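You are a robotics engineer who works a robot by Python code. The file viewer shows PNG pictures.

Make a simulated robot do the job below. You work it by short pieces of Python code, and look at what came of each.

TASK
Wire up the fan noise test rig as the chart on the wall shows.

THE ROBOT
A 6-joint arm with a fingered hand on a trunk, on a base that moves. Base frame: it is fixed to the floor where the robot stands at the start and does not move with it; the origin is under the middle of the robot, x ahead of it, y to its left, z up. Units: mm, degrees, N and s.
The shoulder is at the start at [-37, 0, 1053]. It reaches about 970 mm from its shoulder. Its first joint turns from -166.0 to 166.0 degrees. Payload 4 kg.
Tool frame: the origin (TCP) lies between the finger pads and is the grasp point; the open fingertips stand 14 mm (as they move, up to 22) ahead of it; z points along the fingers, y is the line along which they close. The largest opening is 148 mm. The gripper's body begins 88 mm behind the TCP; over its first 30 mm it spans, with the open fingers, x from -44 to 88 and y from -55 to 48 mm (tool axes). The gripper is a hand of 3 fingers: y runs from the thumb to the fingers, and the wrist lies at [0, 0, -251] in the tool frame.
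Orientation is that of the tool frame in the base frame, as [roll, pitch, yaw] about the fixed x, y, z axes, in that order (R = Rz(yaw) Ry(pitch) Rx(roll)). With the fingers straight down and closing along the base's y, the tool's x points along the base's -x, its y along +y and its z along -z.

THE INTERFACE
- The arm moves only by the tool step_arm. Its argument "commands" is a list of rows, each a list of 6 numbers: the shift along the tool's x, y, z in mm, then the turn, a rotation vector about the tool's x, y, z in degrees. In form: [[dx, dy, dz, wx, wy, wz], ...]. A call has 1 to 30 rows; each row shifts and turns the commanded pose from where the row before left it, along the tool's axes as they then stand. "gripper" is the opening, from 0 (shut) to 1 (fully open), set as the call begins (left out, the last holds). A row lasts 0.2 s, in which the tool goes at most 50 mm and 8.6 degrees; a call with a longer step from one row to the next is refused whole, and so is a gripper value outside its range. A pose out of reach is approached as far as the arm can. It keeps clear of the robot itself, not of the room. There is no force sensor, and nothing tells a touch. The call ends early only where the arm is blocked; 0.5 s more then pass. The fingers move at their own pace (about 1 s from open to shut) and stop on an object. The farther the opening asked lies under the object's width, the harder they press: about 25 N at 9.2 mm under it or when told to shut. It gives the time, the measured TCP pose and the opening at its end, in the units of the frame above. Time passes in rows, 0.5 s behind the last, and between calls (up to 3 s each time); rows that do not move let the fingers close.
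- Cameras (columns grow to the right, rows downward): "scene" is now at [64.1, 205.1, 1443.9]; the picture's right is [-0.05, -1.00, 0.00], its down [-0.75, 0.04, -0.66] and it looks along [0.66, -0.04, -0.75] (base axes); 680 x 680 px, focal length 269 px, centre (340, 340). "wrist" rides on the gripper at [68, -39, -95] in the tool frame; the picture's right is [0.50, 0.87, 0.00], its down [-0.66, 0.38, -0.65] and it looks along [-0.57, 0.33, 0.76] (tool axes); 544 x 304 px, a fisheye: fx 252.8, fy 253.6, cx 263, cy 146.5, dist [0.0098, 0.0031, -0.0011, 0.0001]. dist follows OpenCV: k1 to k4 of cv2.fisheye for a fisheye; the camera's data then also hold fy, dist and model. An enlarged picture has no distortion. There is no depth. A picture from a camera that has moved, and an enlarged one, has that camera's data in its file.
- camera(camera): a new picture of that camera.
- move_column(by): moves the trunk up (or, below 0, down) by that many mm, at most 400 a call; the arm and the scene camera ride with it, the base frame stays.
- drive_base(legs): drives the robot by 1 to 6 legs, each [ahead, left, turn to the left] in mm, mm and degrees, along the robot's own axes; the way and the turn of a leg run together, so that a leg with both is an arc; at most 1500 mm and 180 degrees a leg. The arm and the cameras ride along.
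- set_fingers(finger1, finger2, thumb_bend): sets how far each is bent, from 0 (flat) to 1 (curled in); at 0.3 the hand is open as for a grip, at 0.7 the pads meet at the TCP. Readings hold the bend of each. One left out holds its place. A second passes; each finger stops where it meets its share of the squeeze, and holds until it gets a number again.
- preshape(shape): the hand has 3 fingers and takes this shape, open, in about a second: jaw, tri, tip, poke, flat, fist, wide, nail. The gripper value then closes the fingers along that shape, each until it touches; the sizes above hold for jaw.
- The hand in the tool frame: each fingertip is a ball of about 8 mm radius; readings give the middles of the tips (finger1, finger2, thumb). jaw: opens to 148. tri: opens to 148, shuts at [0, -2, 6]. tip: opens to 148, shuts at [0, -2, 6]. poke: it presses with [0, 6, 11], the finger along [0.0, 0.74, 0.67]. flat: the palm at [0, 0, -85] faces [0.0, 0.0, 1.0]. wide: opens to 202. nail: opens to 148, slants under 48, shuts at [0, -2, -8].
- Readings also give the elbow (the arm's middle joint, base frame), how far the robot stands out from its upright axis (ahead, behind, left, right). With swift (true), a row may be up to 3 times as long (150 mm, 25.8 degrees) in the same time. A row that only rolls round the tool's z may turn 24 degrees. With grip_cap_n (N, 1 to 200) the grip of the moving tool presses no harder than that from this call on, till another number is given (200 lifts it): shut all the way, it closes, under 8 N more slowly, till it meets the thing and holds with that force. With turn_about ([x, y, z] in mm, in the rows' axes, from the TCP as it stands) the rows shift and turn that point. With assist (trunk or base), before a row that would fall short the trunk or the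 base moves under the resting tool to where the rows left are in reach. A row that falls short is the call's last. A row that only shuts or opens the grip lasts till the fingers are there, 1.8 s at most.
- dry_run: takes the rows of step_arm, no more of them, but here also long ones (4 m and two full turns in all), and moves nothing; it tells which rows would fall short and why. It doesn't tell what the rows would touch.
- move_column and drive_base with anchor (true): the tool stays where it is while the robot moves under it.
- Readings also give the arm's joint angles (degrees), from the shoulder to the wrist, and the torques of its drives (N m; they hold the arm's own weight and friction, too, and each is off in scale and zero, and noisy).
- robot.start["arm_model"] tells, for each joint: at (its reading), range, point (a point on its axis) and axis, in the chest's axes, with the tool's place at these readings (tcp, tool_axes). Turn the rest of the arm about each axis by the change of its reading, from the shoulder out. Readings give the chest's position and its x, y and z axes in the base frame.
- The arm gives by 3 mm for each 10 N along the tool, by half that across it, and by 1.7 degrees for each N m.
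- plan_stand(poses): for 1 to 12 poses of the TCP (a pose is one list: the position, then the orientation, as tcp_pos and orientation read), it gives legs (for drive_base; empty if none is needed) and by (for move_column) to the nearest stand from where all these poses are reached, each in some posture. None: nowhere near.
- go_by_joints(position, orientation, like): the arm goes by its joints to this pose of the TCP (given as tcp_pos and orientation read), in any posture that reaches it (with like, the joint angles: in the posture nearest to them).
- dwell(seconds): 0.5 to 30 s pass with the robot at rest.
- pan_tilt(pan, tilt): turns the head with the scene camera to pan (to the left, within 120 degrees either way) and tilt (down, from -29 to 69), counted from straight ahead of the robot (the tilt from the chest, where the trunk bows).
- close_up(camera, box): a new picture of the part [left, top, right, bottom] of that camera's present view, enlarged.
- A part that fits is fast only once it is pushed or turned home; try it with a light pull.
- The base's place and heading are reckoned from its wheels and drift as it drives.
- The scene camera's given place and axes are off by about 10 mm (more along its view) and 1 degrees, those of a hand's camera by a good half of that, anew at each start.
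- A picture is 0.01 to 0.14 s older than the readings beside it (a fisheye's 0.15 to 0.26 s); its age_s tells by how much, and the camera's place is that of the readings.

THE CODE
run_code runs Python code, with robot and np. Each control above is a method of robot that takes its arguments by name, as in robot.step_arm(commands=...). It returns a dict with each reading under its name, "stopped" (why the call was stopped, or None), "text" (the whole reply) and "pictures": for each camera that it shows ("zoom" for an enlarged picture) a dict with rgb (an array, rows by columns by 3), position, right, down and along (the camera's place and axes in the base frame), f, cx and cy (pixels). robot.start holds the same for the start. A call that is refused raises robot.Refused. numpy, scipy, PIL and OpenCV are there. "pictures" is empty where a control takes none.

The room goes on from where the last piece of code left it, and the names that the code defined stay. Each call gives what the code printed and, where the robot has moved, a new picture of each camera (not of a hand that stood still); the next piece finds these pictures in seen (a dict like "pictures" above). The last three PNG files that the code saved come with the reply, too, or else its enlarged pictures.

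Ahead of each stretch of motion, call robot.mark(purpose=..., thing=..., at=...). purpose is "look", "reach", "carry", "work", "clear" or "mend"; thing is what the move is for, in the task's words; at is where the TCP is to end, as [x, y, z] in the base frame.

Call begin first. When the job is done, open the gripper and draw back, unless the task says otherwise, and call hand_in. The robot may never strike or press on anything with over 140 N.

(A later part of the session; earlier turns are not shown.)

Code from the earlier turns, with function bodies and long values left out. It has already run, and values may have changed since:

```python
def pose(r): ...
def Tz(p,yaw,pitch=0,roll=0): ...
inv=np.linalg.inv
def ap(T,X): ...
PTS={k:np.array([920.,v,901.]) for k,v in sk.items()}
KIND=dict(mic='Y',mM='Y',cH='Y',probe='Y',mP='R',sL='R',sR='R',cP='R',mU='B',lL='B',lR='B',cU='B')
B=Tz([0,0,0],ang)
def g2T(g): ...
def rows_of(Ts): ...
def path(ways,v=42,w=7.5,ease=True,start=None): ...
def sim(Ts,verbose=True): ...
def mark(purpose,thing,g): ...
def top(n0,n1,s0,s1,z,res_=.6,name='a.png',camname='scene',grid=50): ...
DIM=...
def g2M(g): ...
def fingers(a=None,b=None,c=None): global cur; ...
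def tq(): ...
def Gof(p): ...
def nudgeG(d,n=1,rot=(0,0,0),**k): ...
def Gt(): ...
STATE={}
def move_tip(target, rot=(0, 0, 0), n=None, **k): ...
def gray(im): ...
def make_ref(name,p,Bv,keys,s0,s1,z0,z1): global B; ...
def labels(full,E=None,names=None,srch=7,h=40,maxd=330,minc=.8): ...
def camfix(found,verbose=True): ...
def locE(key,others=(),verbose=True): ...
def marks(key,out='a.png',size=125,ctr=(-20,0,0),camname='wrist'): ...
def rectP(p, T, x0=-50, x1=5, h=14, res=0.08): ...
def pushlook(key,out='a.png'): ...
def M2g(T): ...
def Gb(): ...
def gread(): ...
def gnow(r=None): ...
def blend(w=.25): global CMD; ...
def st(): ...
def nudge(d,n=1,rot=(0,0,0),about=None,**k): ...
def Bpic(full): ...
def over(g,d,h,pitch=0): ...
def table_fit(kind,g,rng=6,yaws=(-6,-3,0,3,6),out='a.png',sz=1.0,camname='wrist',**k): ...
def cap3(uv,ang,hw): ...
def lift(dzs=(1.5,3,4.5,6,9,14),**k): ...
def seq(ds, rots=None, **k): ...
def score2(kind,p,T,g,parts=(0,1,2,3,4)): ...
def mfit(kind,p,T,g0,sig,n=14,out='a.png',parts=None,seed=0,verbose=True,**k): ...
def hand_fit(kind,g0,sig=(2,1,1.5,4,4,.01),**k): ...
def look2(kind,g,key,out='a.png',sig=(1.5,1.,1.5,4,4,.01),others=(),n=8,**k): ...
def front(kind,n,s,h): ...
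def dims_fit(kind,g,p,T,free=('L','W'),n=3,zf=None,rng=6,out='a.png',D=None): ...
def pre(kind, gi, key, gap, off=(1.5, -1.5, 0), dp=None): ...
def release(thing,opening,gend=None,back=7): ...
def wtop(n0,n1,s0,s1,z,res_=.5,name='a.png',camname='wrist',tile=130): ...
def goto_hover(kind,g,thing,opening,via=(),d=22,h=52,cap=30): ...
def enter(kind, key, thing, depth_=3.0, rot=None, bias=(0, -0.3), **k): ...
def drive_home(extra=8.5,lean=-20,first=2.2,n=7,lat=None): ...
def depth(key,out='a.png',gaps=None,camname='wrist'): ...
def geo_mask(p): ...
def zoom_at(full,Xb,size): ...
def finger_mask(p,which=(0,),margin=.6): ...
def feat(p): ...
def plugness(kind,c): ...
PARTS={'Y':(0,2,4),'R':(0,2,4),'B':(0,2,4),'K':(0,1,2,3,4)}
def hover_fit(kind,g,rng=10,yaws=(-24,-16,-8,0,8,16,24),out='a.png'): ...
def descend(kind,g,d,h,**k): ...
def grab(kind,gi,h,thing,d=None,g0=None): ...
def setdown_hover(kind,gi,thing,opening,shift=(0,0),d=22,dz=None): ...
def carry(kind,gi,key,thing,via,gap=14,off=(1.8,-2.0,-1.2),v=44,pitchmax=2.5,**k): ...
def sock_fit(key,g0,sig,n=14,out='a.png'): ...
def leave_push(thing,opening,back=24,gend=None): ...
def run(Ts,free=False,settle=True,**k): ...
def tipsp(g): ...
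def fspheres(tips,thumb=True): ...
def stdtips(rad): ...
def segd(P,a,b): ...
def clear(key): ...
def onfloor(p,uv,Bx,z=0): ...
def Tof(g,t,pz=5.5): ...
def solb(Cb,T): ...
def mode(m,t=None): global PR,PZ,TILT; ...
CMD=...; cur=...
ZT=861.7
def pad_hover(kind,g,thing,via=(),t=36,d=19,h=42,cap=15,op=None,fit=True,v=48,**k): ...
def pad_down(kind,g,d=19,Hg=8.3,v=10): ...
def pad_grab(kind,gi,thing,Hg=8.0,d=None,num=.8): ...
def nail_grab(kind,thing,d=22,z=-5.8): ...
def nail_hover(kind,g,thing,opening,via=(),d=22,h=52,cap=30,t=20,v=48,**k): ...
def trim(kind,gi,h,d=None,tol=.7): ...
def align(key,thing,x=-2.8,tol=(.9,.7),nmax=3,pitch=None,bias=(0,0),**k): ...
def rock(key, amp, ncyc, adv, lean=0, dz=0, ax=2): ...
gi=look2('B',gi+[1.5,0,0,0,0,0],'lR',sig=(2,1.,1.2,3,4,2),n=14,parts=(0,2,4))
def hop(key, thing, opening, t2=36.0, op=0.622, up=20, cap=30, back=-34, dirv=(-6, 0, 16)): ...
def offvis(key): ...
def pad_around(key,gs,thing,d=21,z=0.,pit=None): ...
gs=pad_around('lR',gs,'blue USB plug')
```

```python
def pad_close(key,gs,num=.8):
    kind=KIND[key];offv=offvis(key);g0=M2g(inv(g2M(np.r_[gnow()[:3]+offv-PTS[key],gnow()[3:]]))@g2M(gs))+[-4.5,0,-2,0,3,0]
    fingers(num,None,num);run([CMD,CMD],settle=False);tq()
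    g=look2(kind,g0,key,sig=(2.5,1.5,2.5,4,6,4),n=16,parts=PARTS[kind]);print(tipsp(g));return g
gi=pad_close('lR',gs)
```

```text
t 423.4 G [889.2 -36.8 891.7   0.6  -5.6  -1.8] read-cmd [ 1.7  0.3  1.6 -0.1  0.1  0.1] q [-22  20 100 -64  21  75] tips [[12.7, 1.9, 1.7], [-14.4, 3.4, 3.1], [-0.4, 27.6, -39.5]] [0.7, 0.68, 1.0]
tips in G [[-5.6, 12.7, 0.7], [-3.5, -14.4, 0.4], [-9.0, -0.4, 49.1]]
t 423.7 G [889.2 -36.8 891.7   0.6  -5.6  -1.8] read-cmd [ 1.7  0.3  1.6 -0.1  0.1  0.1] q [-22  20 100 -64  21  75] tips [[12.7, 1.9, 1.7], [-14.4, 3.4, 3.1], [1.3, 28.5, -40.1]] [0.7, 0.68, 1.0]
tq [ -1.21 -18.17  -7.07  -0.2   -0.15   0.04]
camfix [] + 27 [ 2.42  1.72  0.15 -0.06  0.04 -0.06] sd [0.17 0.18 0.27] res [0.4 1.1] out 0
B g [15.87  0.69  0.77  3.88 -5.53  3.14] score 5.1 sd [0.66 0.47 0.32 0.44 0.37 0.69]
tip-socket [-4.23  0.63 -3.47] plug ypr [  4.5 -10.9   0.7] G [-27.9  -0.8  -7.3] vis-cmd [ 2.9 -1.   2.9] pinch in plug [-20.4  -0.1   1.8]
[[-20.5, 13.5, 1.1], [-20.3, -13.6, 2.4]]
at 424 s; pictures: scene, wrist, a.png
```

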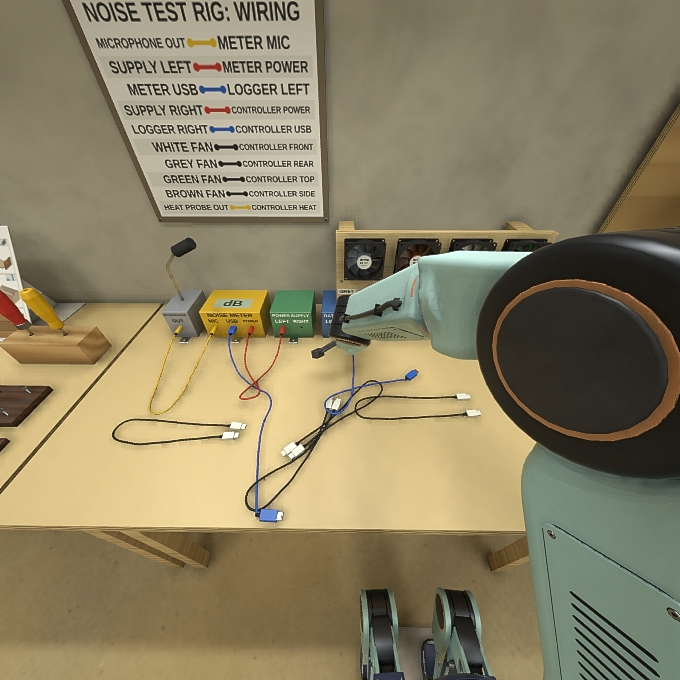

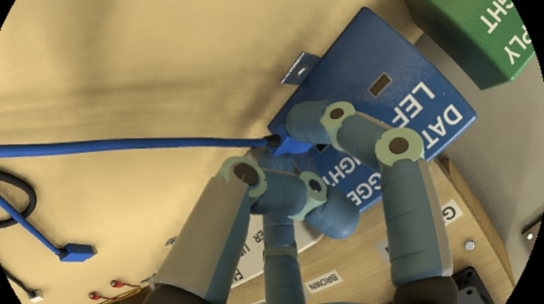

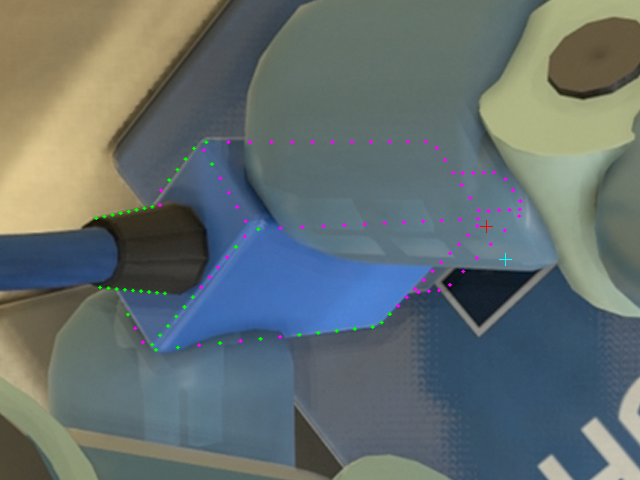

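```python
def push_step(key,dx,lean,g,dz=None,thing=None):
    kind=KIND[key];t=STATE['tip'];q=STATE['q'];pin=ap(STATE['M'],[q[0],0,0])-PTS[key]
    lat=np.array([0,-(pin[1] if t[0]>0 else t[1]),-(pin[2] if t[0]>0 else t[2])])*.8;n=int(np.ceil(dx/2.6))
    up=(.08*dx-np.radians(lean)*7) if dz is None else dz
    if thing:mark('work',thing,gnow()+[dx,0,0,0,lean,0])
    seq([np.array([dx/n,0,up/n])+(lat*(.7 if i==0 else .3) if i<2 else 0) for i in range(n)],[(0,lean/n,0)]*n);tq()
    g=look2(kind,g+[-dx*.42,0,np.radians(lean)*12,0,-lean*.9,0],key,sig=(2.5,1,1.5,3,4,2.5),n=12,parts=PARTS[kind]);print(tipsp(g));clear(key);return g
gi=align('lR','blue USB plug',pitch=-2)
```

```text
move [1.09 1.23 7.18]
Traceback (most recent call last):
  File "code68", line 27, in move_tip
    print('move',d);return nudge(d,n,rot,**k)
                           ~~~~~^^^^^^^^^^^^^
  File "code95", line 27, in nudge
    return run(Ts,**k)
  File "code214", line 5, in run
    return _run0(Ts,free=free,**k)
  File "code95", line 19, in run
    cur=robot.step_arm(commands=rows[i:i+30],**k)
Refused: row 1 steps farther than a row can; nothing moved
at 424 s; pictures: scene, wrist
```

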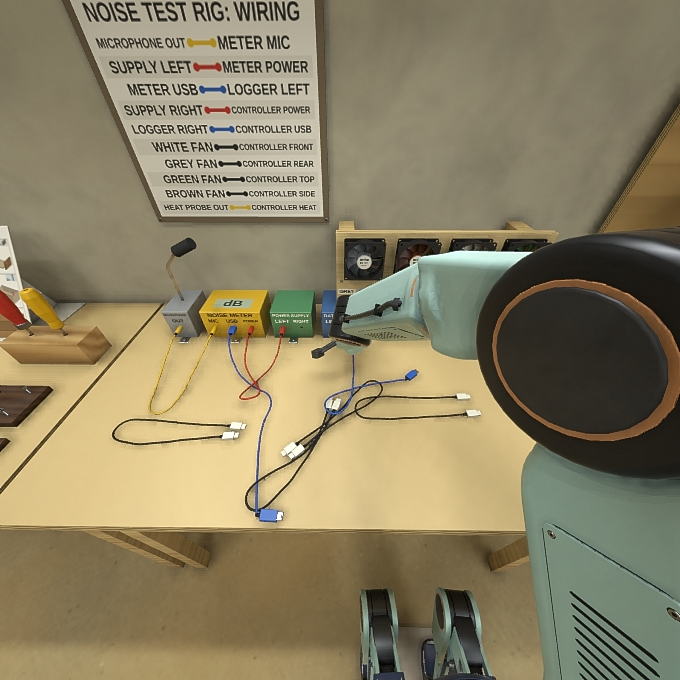

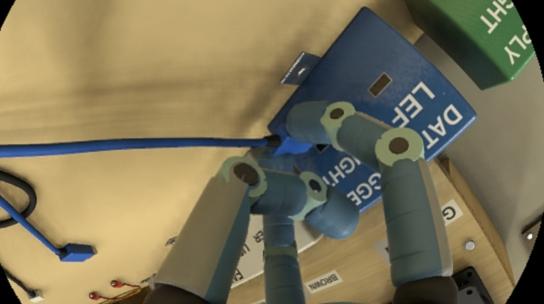

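```python
CMD=g2T([889.2,-36.8,891.7,.6,-5.6,-1.8]);st()
def _run0(Ts,free=False,**k):
    global cur,CMD
    rows=rows_of(Ts)
    for i in range(0,len(rows),30):
        cur=robot.step_arm(commands=rows[i:i+30],**k);CMD=CMD@inv(Ts[i])@Ts[min(i+30,len(rows))]
        if cur['stopped']:print('STOPPED',cur['stopped']);CMD=pose(cur).copy();break
    if free:blend()
    st();return cur
def align(key,thing,x=-2.8,tol=(.9,.7),nmax=3,pitch=None,bias=(0,0),**k):
    kind=KIND[key];g=STATE['g']
    for i in range(nmax):
        e=STATE['ang'];t=STATE['tip']-np.r_[0,bias]
        if t[0]>x-2.5 and abs(t[1])<tol[0] and abs(t[2])<tol[1] and (kind in'YR' or abs(e[2])<3.5) and abs(e[0])<4:break
        rot=np.array([-e[2] if kind in'BK' else 0,0 if pitch is None else pitch-e[1],-e[0]]);rot[np.abs(rot)<1.5]=0
        mark('carry',thing,gnow()+np.r_[x-t[0],-t[1:],0,0,0])
        move_tip([x,*bias],rot,n=int(max(2 if np.linalg.norm(t-[x,0,0])>5 else 1,np.ceil(np.linalg.norm(rot)/5.5))))
        g=look2(kind,g,key,sig=(1,.7,.8,2,2.5,.01 if kind in'YR' else 1.5),n=5,parts=PARTS[kind],**k)
    tq();return g
gi=align('lR','blue USB plug',pitch=-2)
```

```text
t 423.7 G [889.2 -36.8 891.7   0.6  -5.6  -1.8] read-cmd [ 1.7  0.3  1.6 -0.1  0.1  0.1] q [-22  20 100 -64  21  75] tips [[12.7, 1.9, 1.7], [-14.4, 3.4, 3.1], [1.3, 28.5, -40.1]] [0.7, 0.68, 1.0]
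move [1.09 1.23 7.18]
t 424.6 G [890.3 -35.6 898.9  -3.9   3.3  -2.1] read-cmd [-0.5 -0.7  2.3 -0.1  0.   0.1] q [-23  22  90 -38  33  52] tips [[12.7, 1.9, 1.7], [-14.0, 3.8, 3.4], [1.3, 28.5, -40.1]] [0.7, 0.68, 1.0]
camfix [] + 26 [ 3.18 -0.59 -0.74  0.08 -0.23  0.09] sd [0.22 0.16 0.28] res [0.6 1.9] out 0
B g [15.4   1.07  1.21  3.94 -5.82  3.08] score 5.06 sd [0.56 0.4  0.27 0.42 0.35 0.64]
tip-socket [-3.91  0.87 -0.33] plug ypr [ 0.1 -2.7  1.2] G [-27.5   0.8  -1.1] vis-cmd [ 2.2 -0.6  1.9] pinch in plug [-19.7  -0.3   1.3]
tq [ -1.34 -18.84  -7.29  -0.27  -0.33   0.09]
at 425 s; pictures: scene, wrist, a.png
```

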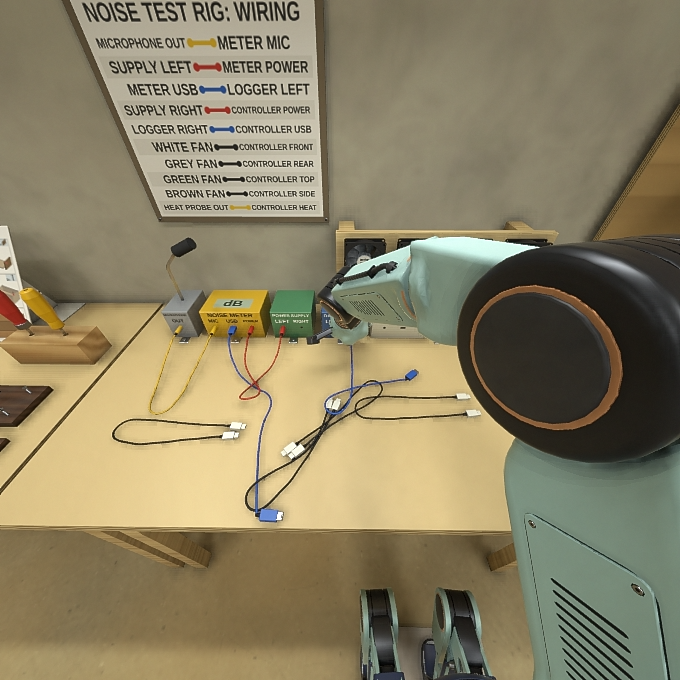

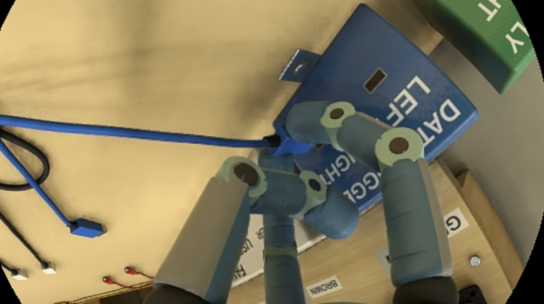

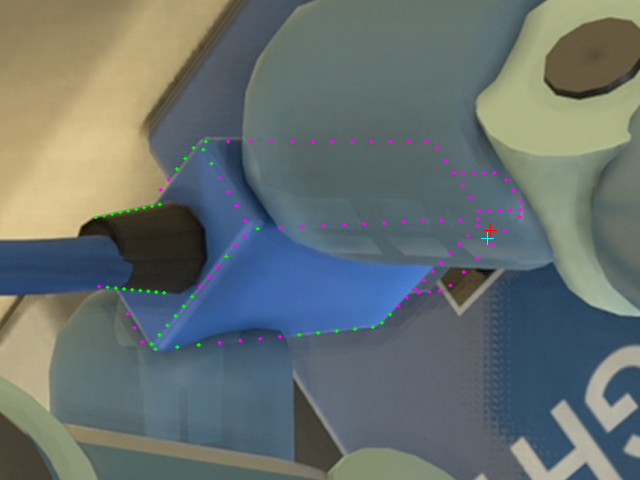

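```python
gi=push_step('lR',14,-2,gi,thing='blue USB plug')
```

```text
t 426.3 G [904.3 -36.3 900.5  -3.9   1.3  -1.9] read-cmd [-1.6  0.1  2.2 -0.2  0.3 -0.2] q [-23  23  89 -40  32  54] tips [[12.9, -0.5, 0.6], [-14.3, 1.3, 1.1], [0.3, 27.4, -39.9]] [0.71, 0.7, 1.0]
tq [  0.24 -19.88  -9.74  -0.95  -1.33   0.09]
camfix [] + 18 [ 2.91  1.29  1.17  0.04  0.04 -0.04] sd [0.31 0.21 0.3 ] res [0.6 1.3] out 0
B g [13.29  1.43  0.06  7.57 -4.6   3.68] score 4.77 sd [0.6  0.5  0.33 0.54 0.42 0.6 ]
tip-socket [4.77 1.59 1.71] plug ypr [ 3.6 -2.9  1.8] G [-16.7   0.6   1.6] vis-cmd [-1.  -0.1  3. ] pinch in plug [-20.6   0.7   2. ]
[[-19.7, 14.3, 0.8], [-21.5, -12.8, 3.3]]
face clearance 11.9 4 [-22.4  30.9  17.1]
at 426 s; pictures: scene, wrist, a.png
```

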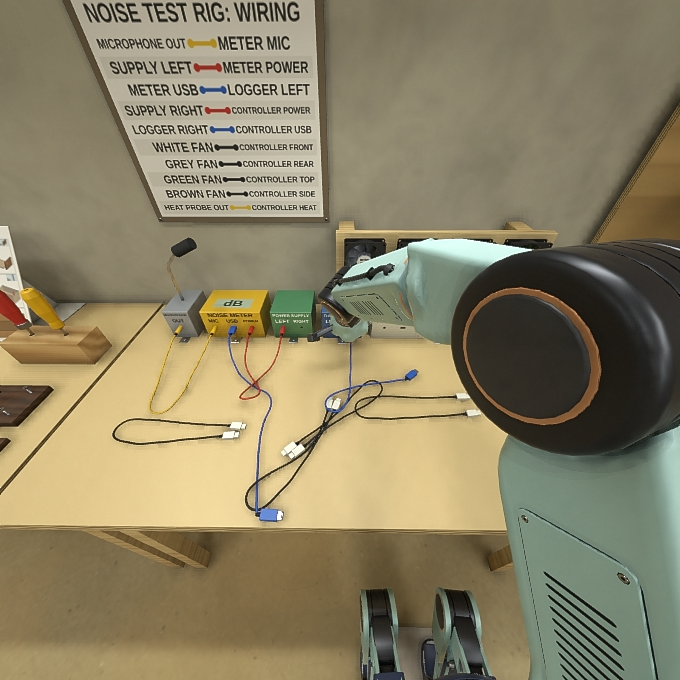

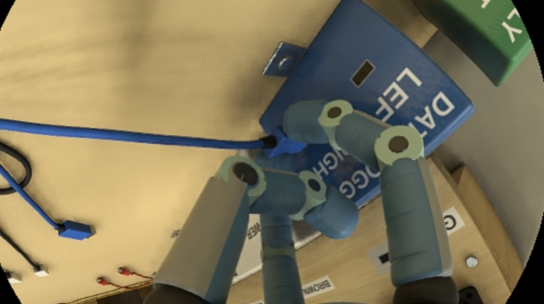

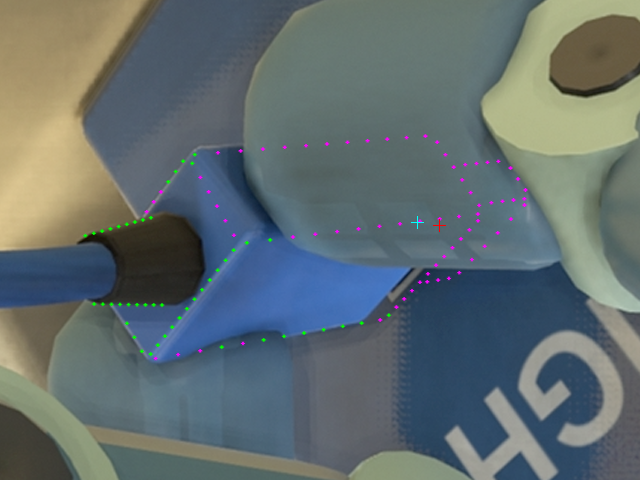

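```python
seq([[2.55,0,.22]]*7,[(0,-1.,.2)]*7);tq();depth('lR')
```

```text
t 428.2 G [922.1 -36.3 902.   -2.5  -5.7  -1.5] read-cmd [-6.5  0.3  2.5  0.1  0.2 -0.2] q [-22  23  93 -56  25  68] tips [[11.7, -5.0, -0.7], [-14.1, -3.7, -0.4], [0.3, 27.4, -39.9]] [0.72, 0.71, 1.0]
tq [  1.26 -20.4  -13.19  -1.48  -1.67   0.1 ]
lR gap 0.25 on axis -0.16 g [-0.2  0.3  0.2 -0.1  0.5 -2.6] score 4.5 G [-2.5 -0.   3.2] tips [[-14.3, 12.1, 0.2], [-14.3, -13.7, 1.6]] nlab 17
at 428 s; pictures: scene, wrist, a.png
```

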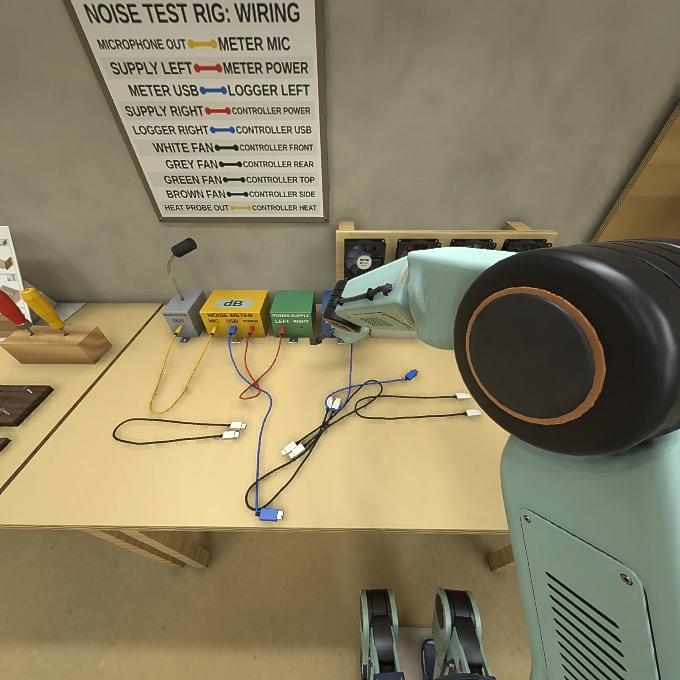

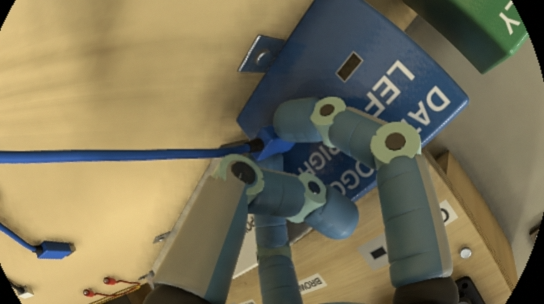

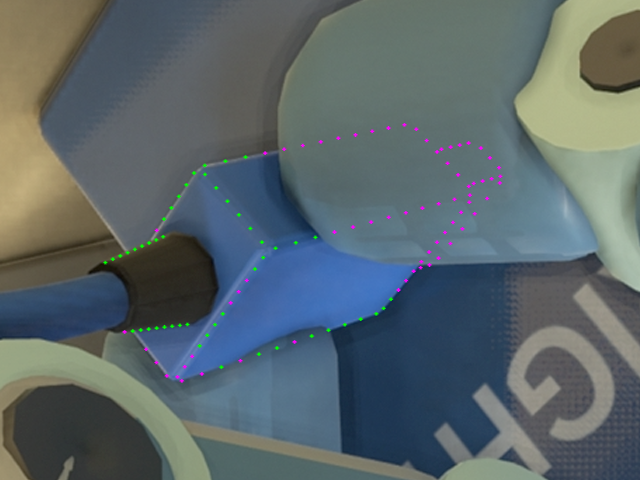

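```python
def pad_leave(key,thing,back,op=.635,gend=None):
    g=gnow();gend=np.r_[g[:3]+[-back-38,0,46],0,3,0] if gend is None else np.array(gend,float);mark('clear',thing,gend)
    n=int(np.ceil(back/6.5));seq([[-back/n,0,-.3]]*n,settle=False);tq();fingers(op,None,op)
    tp=ap(inv(Gt()),np.array(cur['fingertips']))[:2];dy=float(np.clip(-tp[:,1].mean(),-3,3));g=gnow()
    Ts=[CMD,g2T(g+[-1.5,dy,5,0,0,0]),g2T(g+[-5,dy,18,0,1,0])]+path([gend],start=g+[-5,dy,18,0,1,0],v=24,ease=False)[1:];run(Ts,free=True)
pad_leave('lR','blue USB plug',15.5,gend=[858,-55,950,-5,6,0]);depth('lR',out='b.png')
top(460,930,-420,250,ZT+4,.55,'a.png')
```

```text
t 429.6 G [906.6 -36.3 901.1  -2.5  -5.7  -1.5] read-cmd [ 0.1 -1.8  0.4  0.1  0.1 -0.2] q [-23  22  95 -60  24  72] tips [[12.6, 0.8, 1.2], [-13.6, 2.8, 1.4], [-0.2, 27.6, -40.1]] [0.7, 0.69, 1.0]
tq [ -1.52 -19.87  -7.86  -0.28  -0.33   0.02]
t 430.9 G [906.6 -36.3 901.1  -2.5  -5.7  -1.5] read-cmd [-0.3 -1.6  0.9  0.1  0.1 -0.1] q [-23  21  95 -60  24  72] tips [[18.5, 9.5, 6.1], [-18.5, 9.4, 4.7], [-0.1, 28.3, -40.8]] [0.63, 0.63, 1.0]
tips in G [[3.2, 18.5, 1.6], [2.3, -18.5, 2.6], [-9.2, -0.1, 50.6]]
t 432.4 G [858.2 -55.2 950.3  -4.9   6.   -0. ] read-cmd [ 0.7 -0.5  0.9  0.2  0.   0. ] q [-22  14  93 -27  38  43] tips [[18.5, 9.5, 6.1], [-18.6, 11.0, 5.4], [0.3, 29.7, -37.7]] [0.63, 0.63, 1.0]
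lR gap 1.04 on axis 0.17 g [-1.   0.4  0.7 -0.1  0.8 -1.8] score 6.7 G [-59.1 -19.6  51. ] tips [[-54.2, -1.5, 52.3], [-56.5, -38.5, 53.6]] nlab 28
px->n=930-0.55*y, s=250-0.55*x
at 432 s; pictures: scene, wrist, b.png, a.png
```

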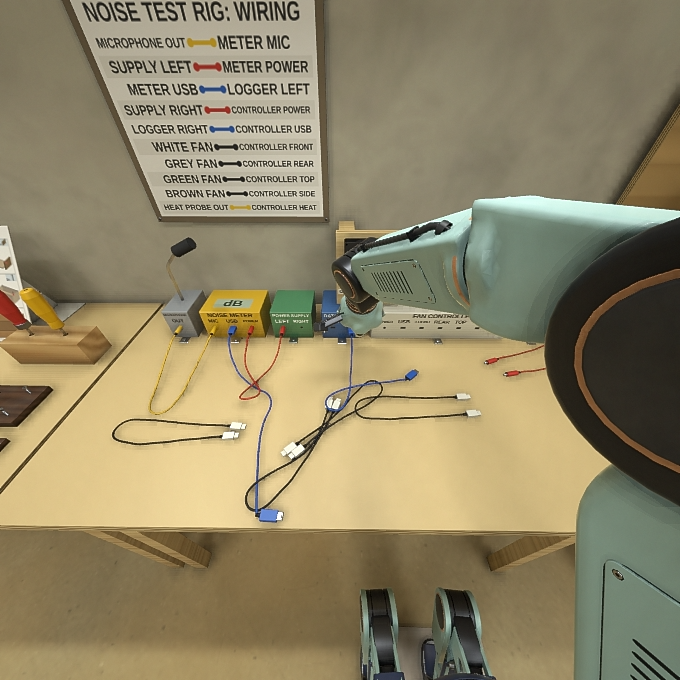

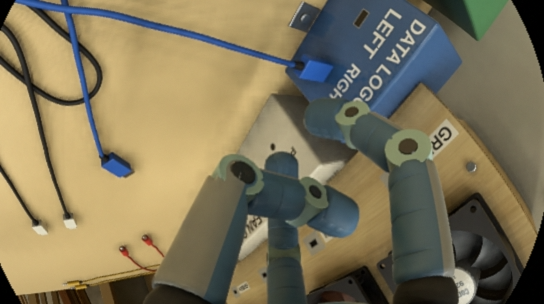

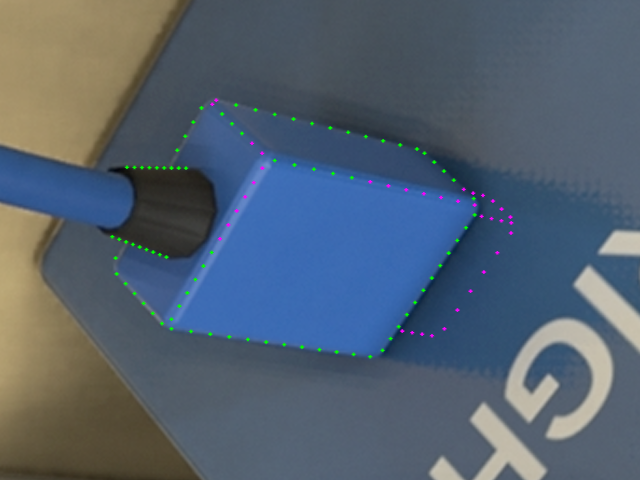

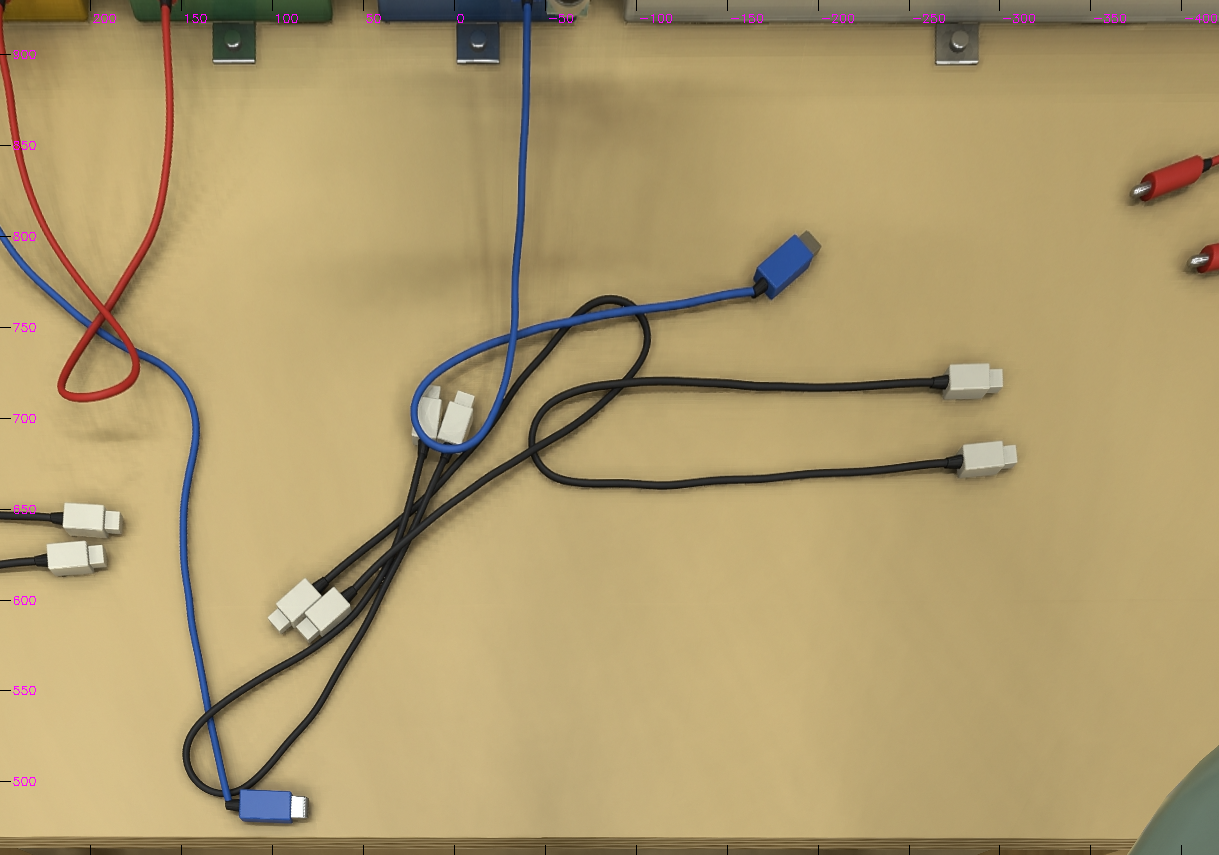

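```python
gB=front('B',783,-181,-48)
gp=nail_hover('B',gB,'blue USB plug',.168,cap=24,v=36)
if gp is not None:gi=descend('B',gp,24,6.4);print(ap(inv(Gt()),np.array(cur['fingertips'])).round(1).tolist())
```

```text
sim ok True n 7 end [-14.  12. 101. -27.  49.  78.   0.] min [-22.  12.  93. -31.  37.  43.   0.] max [-14.  14. 101. -27.  49.  78.   0.] min|J6| 37.0 maxstep [2. 1. 1. 1. 3. 7.]
t 435.0 G [ 777.8 -175.   918.   -48.    -0.     0. ] read-cmd [ 0.8 -0.1 -0.4  0.1 -0.2  0.1] q [-14  12 101 -27  49  78] tips [[16.8, 10.1, -8.2], [-17.4, 9.6, -7.7], [-0.4, -20.5, -8.6]] [0.69, 0.69, 0.56]
t 436.2 G [ 777.8 -175.   918.   -48.    -0.     0. ] read-cmd [ 0.7 -0.1 -0.2  0.1 -0.2  0.2] q [-14  12 101 -27  49  78] tips [[16.8, 10.1, -8.2], [-17.4, 9.6, -7.7], [0.3, 25.4, -35.6]] [0.69, 0.69, 0.97]
tips in G [[4.5, 16.8, -0.3], [4.2, -17.4, -0.9], [9.5, 0.3, 30.7]]
B g [ 791.65 -189.57  864.88  -48.55    0.      0.  ] score 6.82 sd [0.05 0.18 0.19 0.12 0.02 0.02]
table by vision 860.4
t 438.1 G [ 775.8 -171.6  871.3  -48.5    0.     0. ] read-cmd [-0.1 -1.3  1.5 -0.3  0.2 -0.2] q [-14  16 103 -30  44  83] tips [[16.8, 10.1, -8.2], [-17.4, 9.6, -7.7], [0.2, 27.7, -37.5]] [0.69, 0.69, 1.0]
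tq [ -0.42 -16.64  -6.54  -0.19  -0.03   0.02]
B g [23.38  0.09 -5.59 -0.29  0.    0.  ] score 4.66 sd [0.27 0.23 0.19 0.21 0.02 0.02]
[[4.5, 16.8, -0.3], [4.2, -17.4, -0.9], [11.0, 0.2, 33.3]]
at 438 s; pictures: scene, wrist, a.png
```

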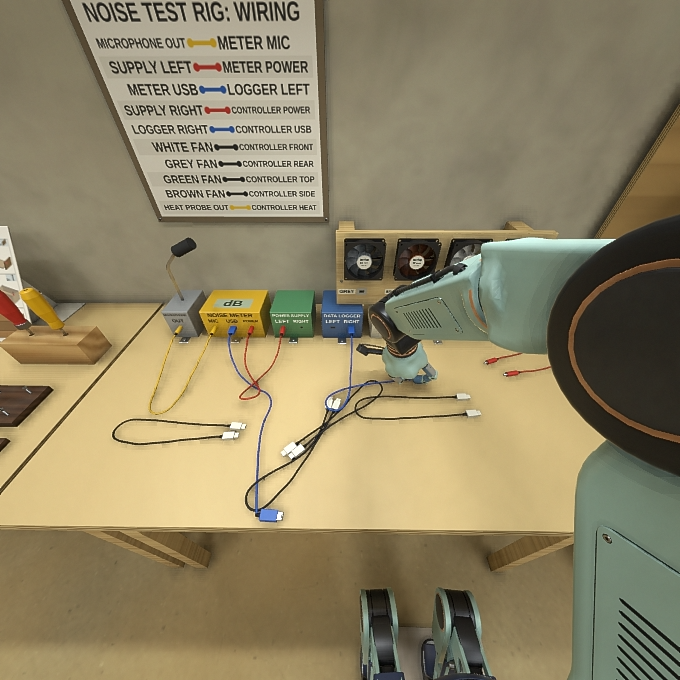

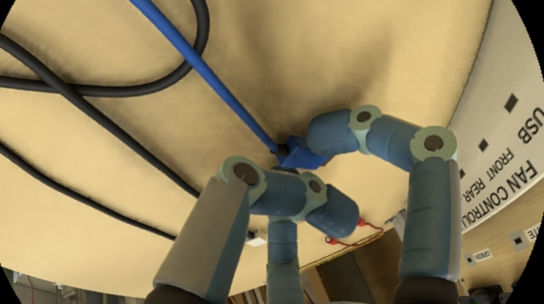

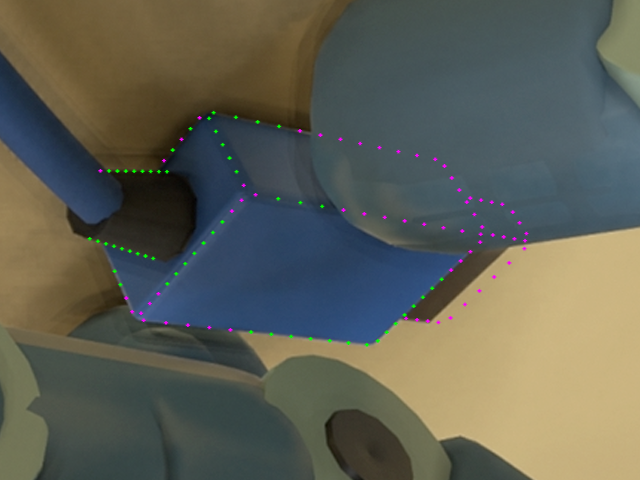

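```python
nudgeG([0,0,.6],settle=False)
gi=nail_grab('B','blue USB plug',d=23.5,z=-6.3)
```

```text
t 438.7 G [ 775.8 -171.6  871.9  -48.5    0.     0. ] read-cmd [-0.4 -1.6  1.  -0.2  0.1 -0.1] q [-14  16 103 -30  44  83] tips [[16.8, 10.1, -8.2], [-17.4, 9.6, -7.7], [0.2, 27.2, -39.7]] [0.69, 0.69, 1.0]
t 439.8 G [ 775.8 -171.6  871.9  -48.5    0.     0. ] read-cmd [-0.4 -1.6  1.  -0.2  0.1 -0.1] q [-14  16 103 -30  44  83] tips [[14.4, 2.9, -9.3], [-14.0, 7.4, -8.5], [0.2, 28.1, -39.1]] [0.72, 0.72, 1.0]
tips in G [[-2.7, 14.4, -1.7], [1.8, -14.0, -0.9], [10.8, 0.2, 34.9]]
tq [ -0.67 -16.91  -6.33  -0.18  -0.03   0.08]
t 441.2 G [ 775.8 -171.6  887.9  -48.5    0.     0. ] read-cmd [-1.1 -0.2 -0.4 -0.2  0.1 -0.1] q [-14  14 103 -29  46  81] tips [[15.2, 2.1, -9.6], [-11.3, 10.0, -10.4], [0.7, 29.6, -37.3]] [0.72, 0.72, 1.0]
tq [ -0.58 -16.14  -6.47  -0.25  -0.09   0.1 ]
[[-3.5, 15.2, -1.7], [3.6, -11.3, 1.7], [12.8, 0.7, 33.7]]
B g [ 18.65  -2.36  -6.58 -20.83   8.72  19.11] score 2.98 sd [1.17 0.94 0.81 0.41 0.47 0.5 ]
tips in plug [[-27.4, 8.3, -2.1], [-12.0, -10.8, 10.7]]
at 441 s; pictures: scene, wrist, a.png
```

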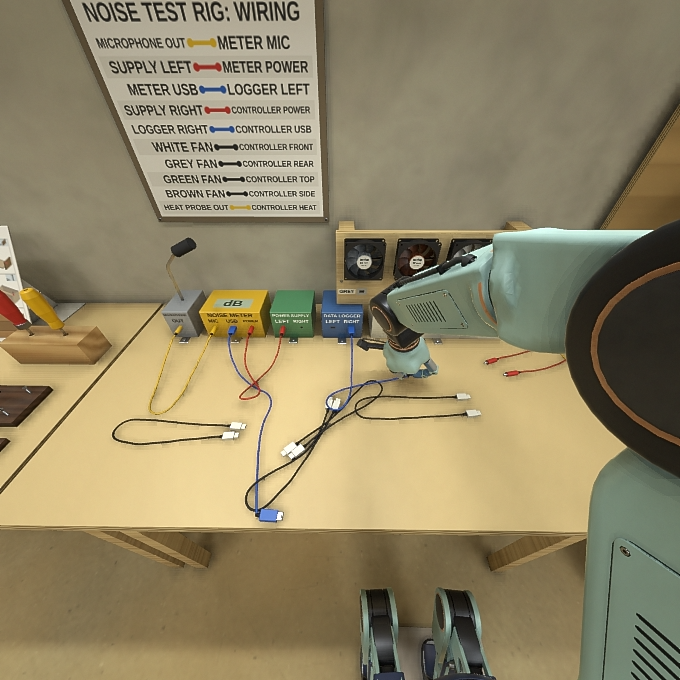

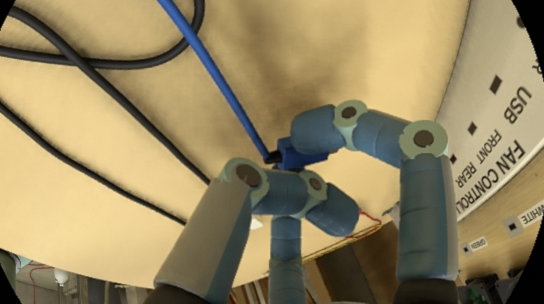

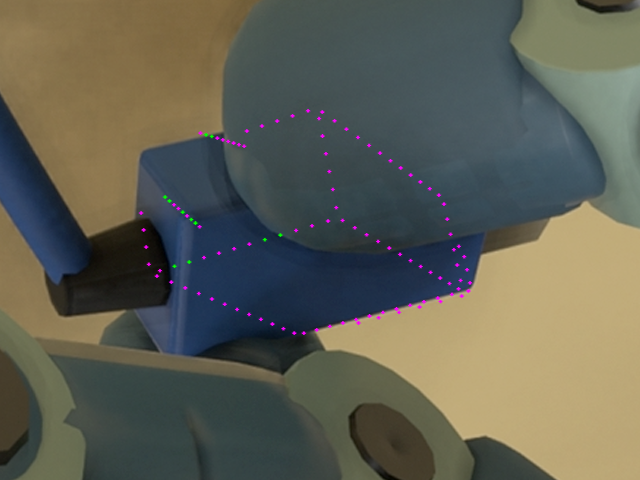

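```python
gi=hand_fit('B',[20,10,-6,25,0,-5],sig=(2.5,2.5,2,6,5,7),parts=PARTS['B'],n=20);print(tipsp(gi))
```

```text
B g [16.69 10.87 -3.86 26.37  2.19 -8.68] score 4.19 sd [0.64 0.48 0.46 0.52 0.48 1.06]
[[-16.3, 12.5, 3.5], [-21.8, -14.6, 2.6]]
at 441 s; pictures: a.png
```

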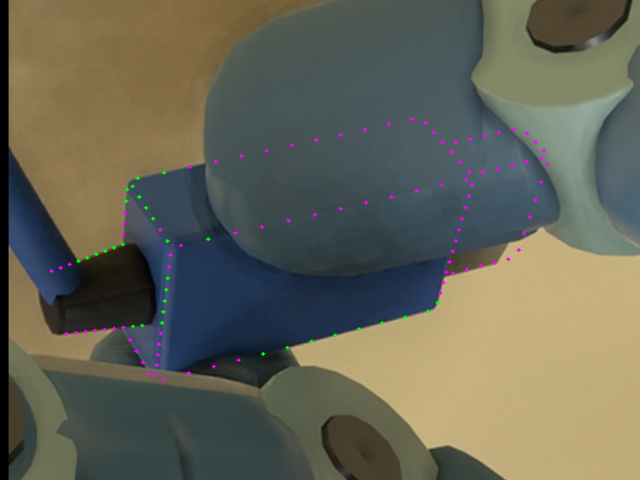

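```python
gi=hand_fit('B',[19.5,10.5,-6,25,0,-5],sig=(1.2,1.2,1.2,3,3,4),parts=PARTS['B'],n=20);print(tipsp(gi))
S=fspheres(cur['fingertips'])
for yw in(0,8,12):
  for pt in(0,-6,-10):
    P=Tz([3,0,0],yw,pt)@Tz([-9.3,0,0],0);Gm=P@inv(g2M(gi));X=ap(Gm@inv(Gt()),S[:,:3]);m=X[:,2]-S[:,3]<51;c=np.where(m,-X[:,0]-S[:,3],99);print(yw,pt,M2g(Gm).round(1),c.min().round(1),c.argmin(),X[c.argmin()].round())
```

```text
B g [ 18.47  10.38  -4.87  29.58  -0.03 -13.39] score 4.19 sd [0.66 0.75 0.57 1.21 0.8  1.14]
[[-16.8, 13.9, 6.6], [-23.6, -12.7, 3.8]]
0 0 [-27.5  -1.    4.8 -28.9   6.6  11.7] -13.0 9 [ 2. 32. 51.]
0 -6 [-27.8  -1.    1.6 -28.7   1.3  14.6] -7.6 9 [-3. 32. 51.]
0 -10 [-27.9  -1.   -0.6 -28.7  -2.2  16.5] -4.1 9 [-7. 32. 50.]
8 0 [-27.   -5.3   4.8 -20.9   6.6  11.7] -8.6 9 [-2. 31. 51.]
8 -6 [-27.4  -5.3   1.6 -20.7   1.3  14.6] -3.2 9 [-8. 31. 51.]
8 -10 [-27.4  -5.3  -0.6 -20.7  -2.2  16.5] 0.3 9 [-11.  30.  50.]
12 0 [-26.6  -7.4   4.8 -16.9   6.6  11.7] -6.4 9 [-5. 31. 51.]
12 -6 [-26.9  -7.4   1.6 -16.7   1.3  14.6] -1.1 9 [-10.  30.  51.]
12 -10 [-27.   -7.4  -0.6 -16.7  -2.2  16.5] 2.3 9 [-13.  29.  50.]
at 441 s; pictures: a.png
```

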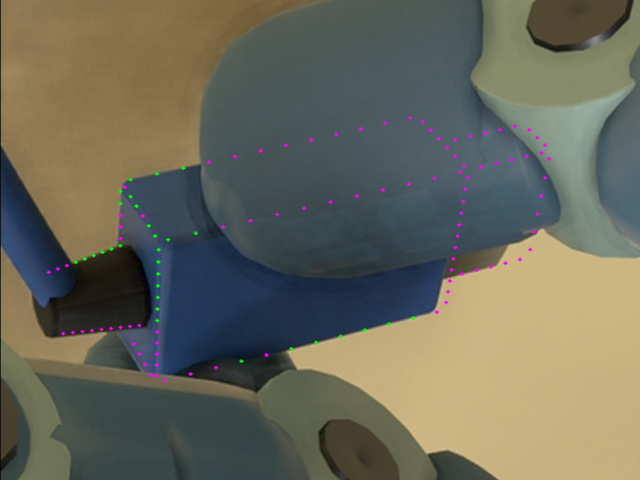

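```python
gi=np.array([18.5,10.4,-5.3,27,0,-9])
def set_down(kind,gi,thing,n,s,h,opening,cap,d=24,v=24,via=(),t=20):
    P=Tz([n,s,861.2+DIM[kind]['H']/2+1.3],h);gt=M2g(P@inv(g2M([*gi[:4],0,0])));gt[3]+=360*np.round((gnow()[3]-gt[3])/360)
    Ts=path([*via,gt+[0,0,7,0,0,0],gt],v=v,w=8)
    if not sim(Ts)[0]:return
    mark('mend',thing,gt);run(Ts,settle=False);g=gnow();mode('nail',t)
    g_=np.array([n,s,861.2+DIM[kind]['H']/2,gt[3]+gi[3],0,0]);gh=over(g_,d,42);g=gnow()
    run([CMD,g2T(g+[0,0,.5,0,0,0]),g2T(g+[0,0,20,0,0,0])]+path([gh],start=g+[0,0,20,0,0,0],v=20,w=8,ease=False)[1:],gripper=opening,grip_cap_n=cap,free=True,settle=False)
    fingers(None,1.0,None);blend(.3);return hover_fit(kind,g_,rng=12)
gp=set_down('B',gi,'blue USB plug',808,-222,-58,.168,22)
```

```text
sim ok True n 6 end [-11.  24.  88. -26.  61. 109.   0.] min [-14.  14.  88. -29.  46.  81.   0.] max [-11.  24. 103. -25.  61. 109.   0.] min|J6| 46.0 maxstep [1. 2. 3. 1. 4. 6.]
t 442.8 G [ 796.  -204.5  872.2  -85.     0.     0. ] read-cmd [-0.1  0.1  0.5 -0.2 -0.1  0.2] q [-11  24  88 -26  61 109] tips [[15.2, 2.1, -9.6], [-11.3, 10.0, -10.4], [0.7, 29.6, -37.3]] [0.72, 0.72, 1.0]
t 444.4 G [ 795.4 -201.6  908.   -58.    -0.    -0. ] read-cmd [ 0.4  0.2  1.  -0.1 -0.1  0. ] q [-11  16  95 -27  52  84] tips [[18.4, 9.7, -8.0], [-17.7, 9.5, -7.5], [-0.2, -20.1, -7.8]] [0.69, 0.69, 0.57]
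t 445.6 G [ 795.4 -201.6  908.   -58.    -0.    -0. ] read-cmd [ 0.3  0.2  0.9 -0.3  0.   0. ] q [-11  16  95 -27  52  84] tips [[18.4, 9.7, -8.0], [-17.7, 9.5, -7.5], [-0.1, 23.0, -33.9]] [0.69, 0.69, 0.93]
tips in G [[4.2, 18.4, -0.6], [4.1, -17.7, -1.2], [7.8, -0.1, 28.3]]
B g [ 803.62 -217.69  864.97  -73.43    0.      0.  ] score 6.36 sd [0.06 0.21 0.2  0.13 0.02 0.02]
table by vision 860.5
at 446 s; pictures: scene, wrist, a.png
```

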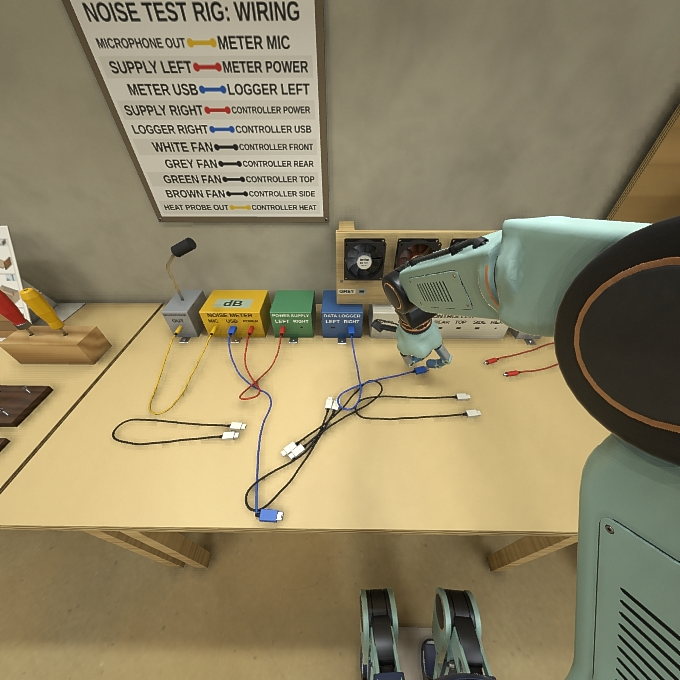

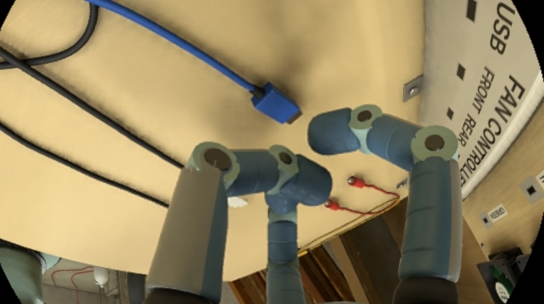

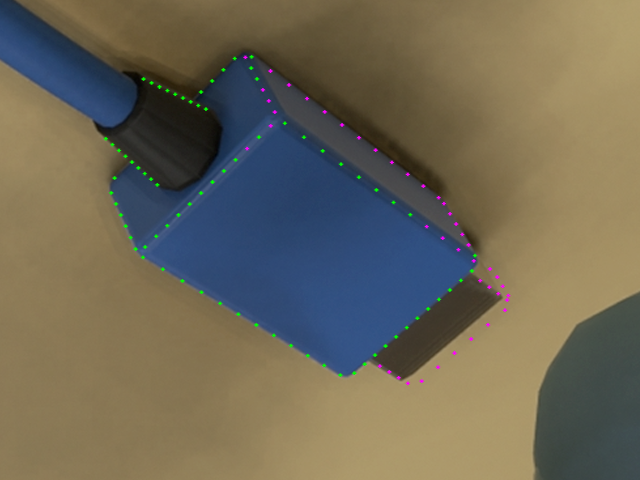

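```python
gi=descend('B',gp,24,6.8);print(ap(inv(Gt()),np.array(cur['fingertips'])).round(1).tolist())
```

```text
t 447.4 G [ 796.8 -194.7  871.8  -73.4    0.     0. ] read-cmd [ 0.5 -0.4 -0.6 -0.1  0.   0. ] q [-12  22  92 -27  56 101] tips [[18.4, 9.7, -8.0], [-17.7, 9.5, -7.5], [0.1, 28.1, -39.4]] [0.69, 0.69, 1.0]
tq [ -0.77 -19.11  -6.67  -0.25   0.06   0.02]
B g [24.22  0.38 -5.98 -0.23  0.    0.  ] score 4.93 sd [0.24 0.21 0.18 0.21 0.02 0.02]
[[4.2, 18.4, -0.6], [4.1, -17.7, -1.2], [10.7, 0.1, 35.2]]
at 447 s; pictures: scene, wrist, a.png
```

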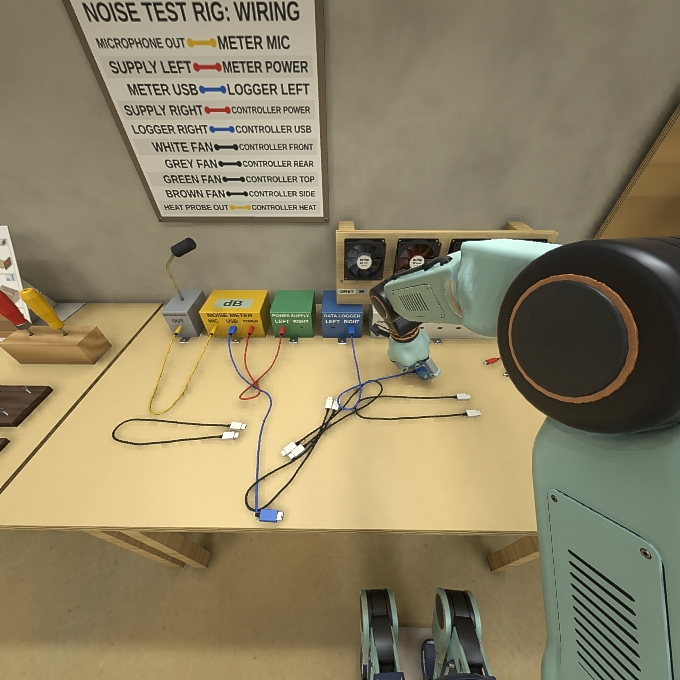

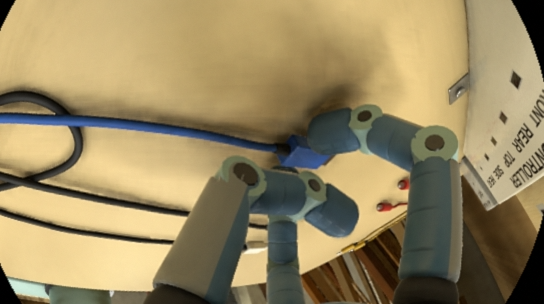

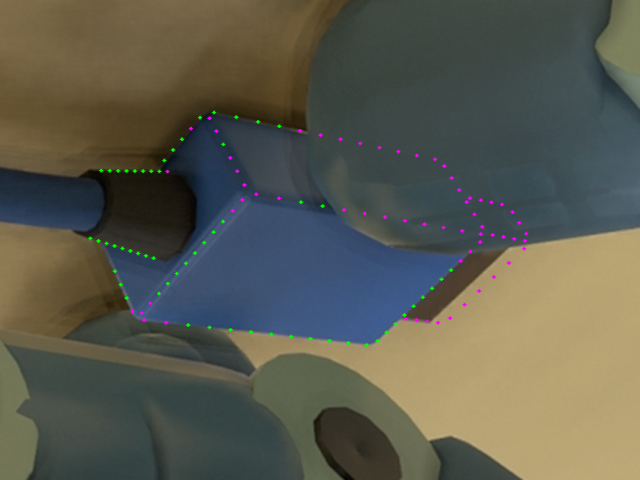

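```python
gi=nail_grab('B','blue USB plug',d=24.5,z=-6.3)
```

```text
t 448.4 G [ 796.8 -194.7  871.8  -73.4    0.     0. ] read-cmd [ 0.5 -0.4 -0.4 -0.1  0.   0. ] q [-12  22  92 -27  56 101] tips [[14.8, 4.4, -9.3], [-14.2, 4.2, -9.3], [-0.2, 28.4, -41.6]] [0.72, 0.72, 1.0]
tips in G [[-1.3, 14.8, -1.2], [-1.5, -14.2, -1.3], [10.2, -0.2, 37.4]]
tq [ -0.72 -18.75  -6.7   -0.24   0.03   0.06]
t 449.7 G [ 796.8 -194.7  887.8  -73.4    0.     0. ] read-cmd [-0.7 -0.2 -0.5 -0.1  0.   0. ] q [-12  21  91 -27  58 100] tips [[14.8, 4.4, -9.3], [-14.2, 4.2, -9.3], [-0.2, 28.4, -41.6]] [0.72, 0.72, 1.0]
tq [ -0.43 -18.3   -7.06  -0.28   0.11   0.05]
[[-1.3, 14.8, -1.2], [-1.5, -14.2, -1.3], [10.2, -0.2, 37.4]]
B g [18.4   1.61 -6.3   1.34  2.17 -0.07] score 5.23 sd [0.4  0.33 0.31 0.29 0.31 0.82]
tips in plug [[-19.5, 13.6, 4.4], [-20.4, -15.3, 4.2]]
at 450 s; pictures: scene, wrist, a.png
```

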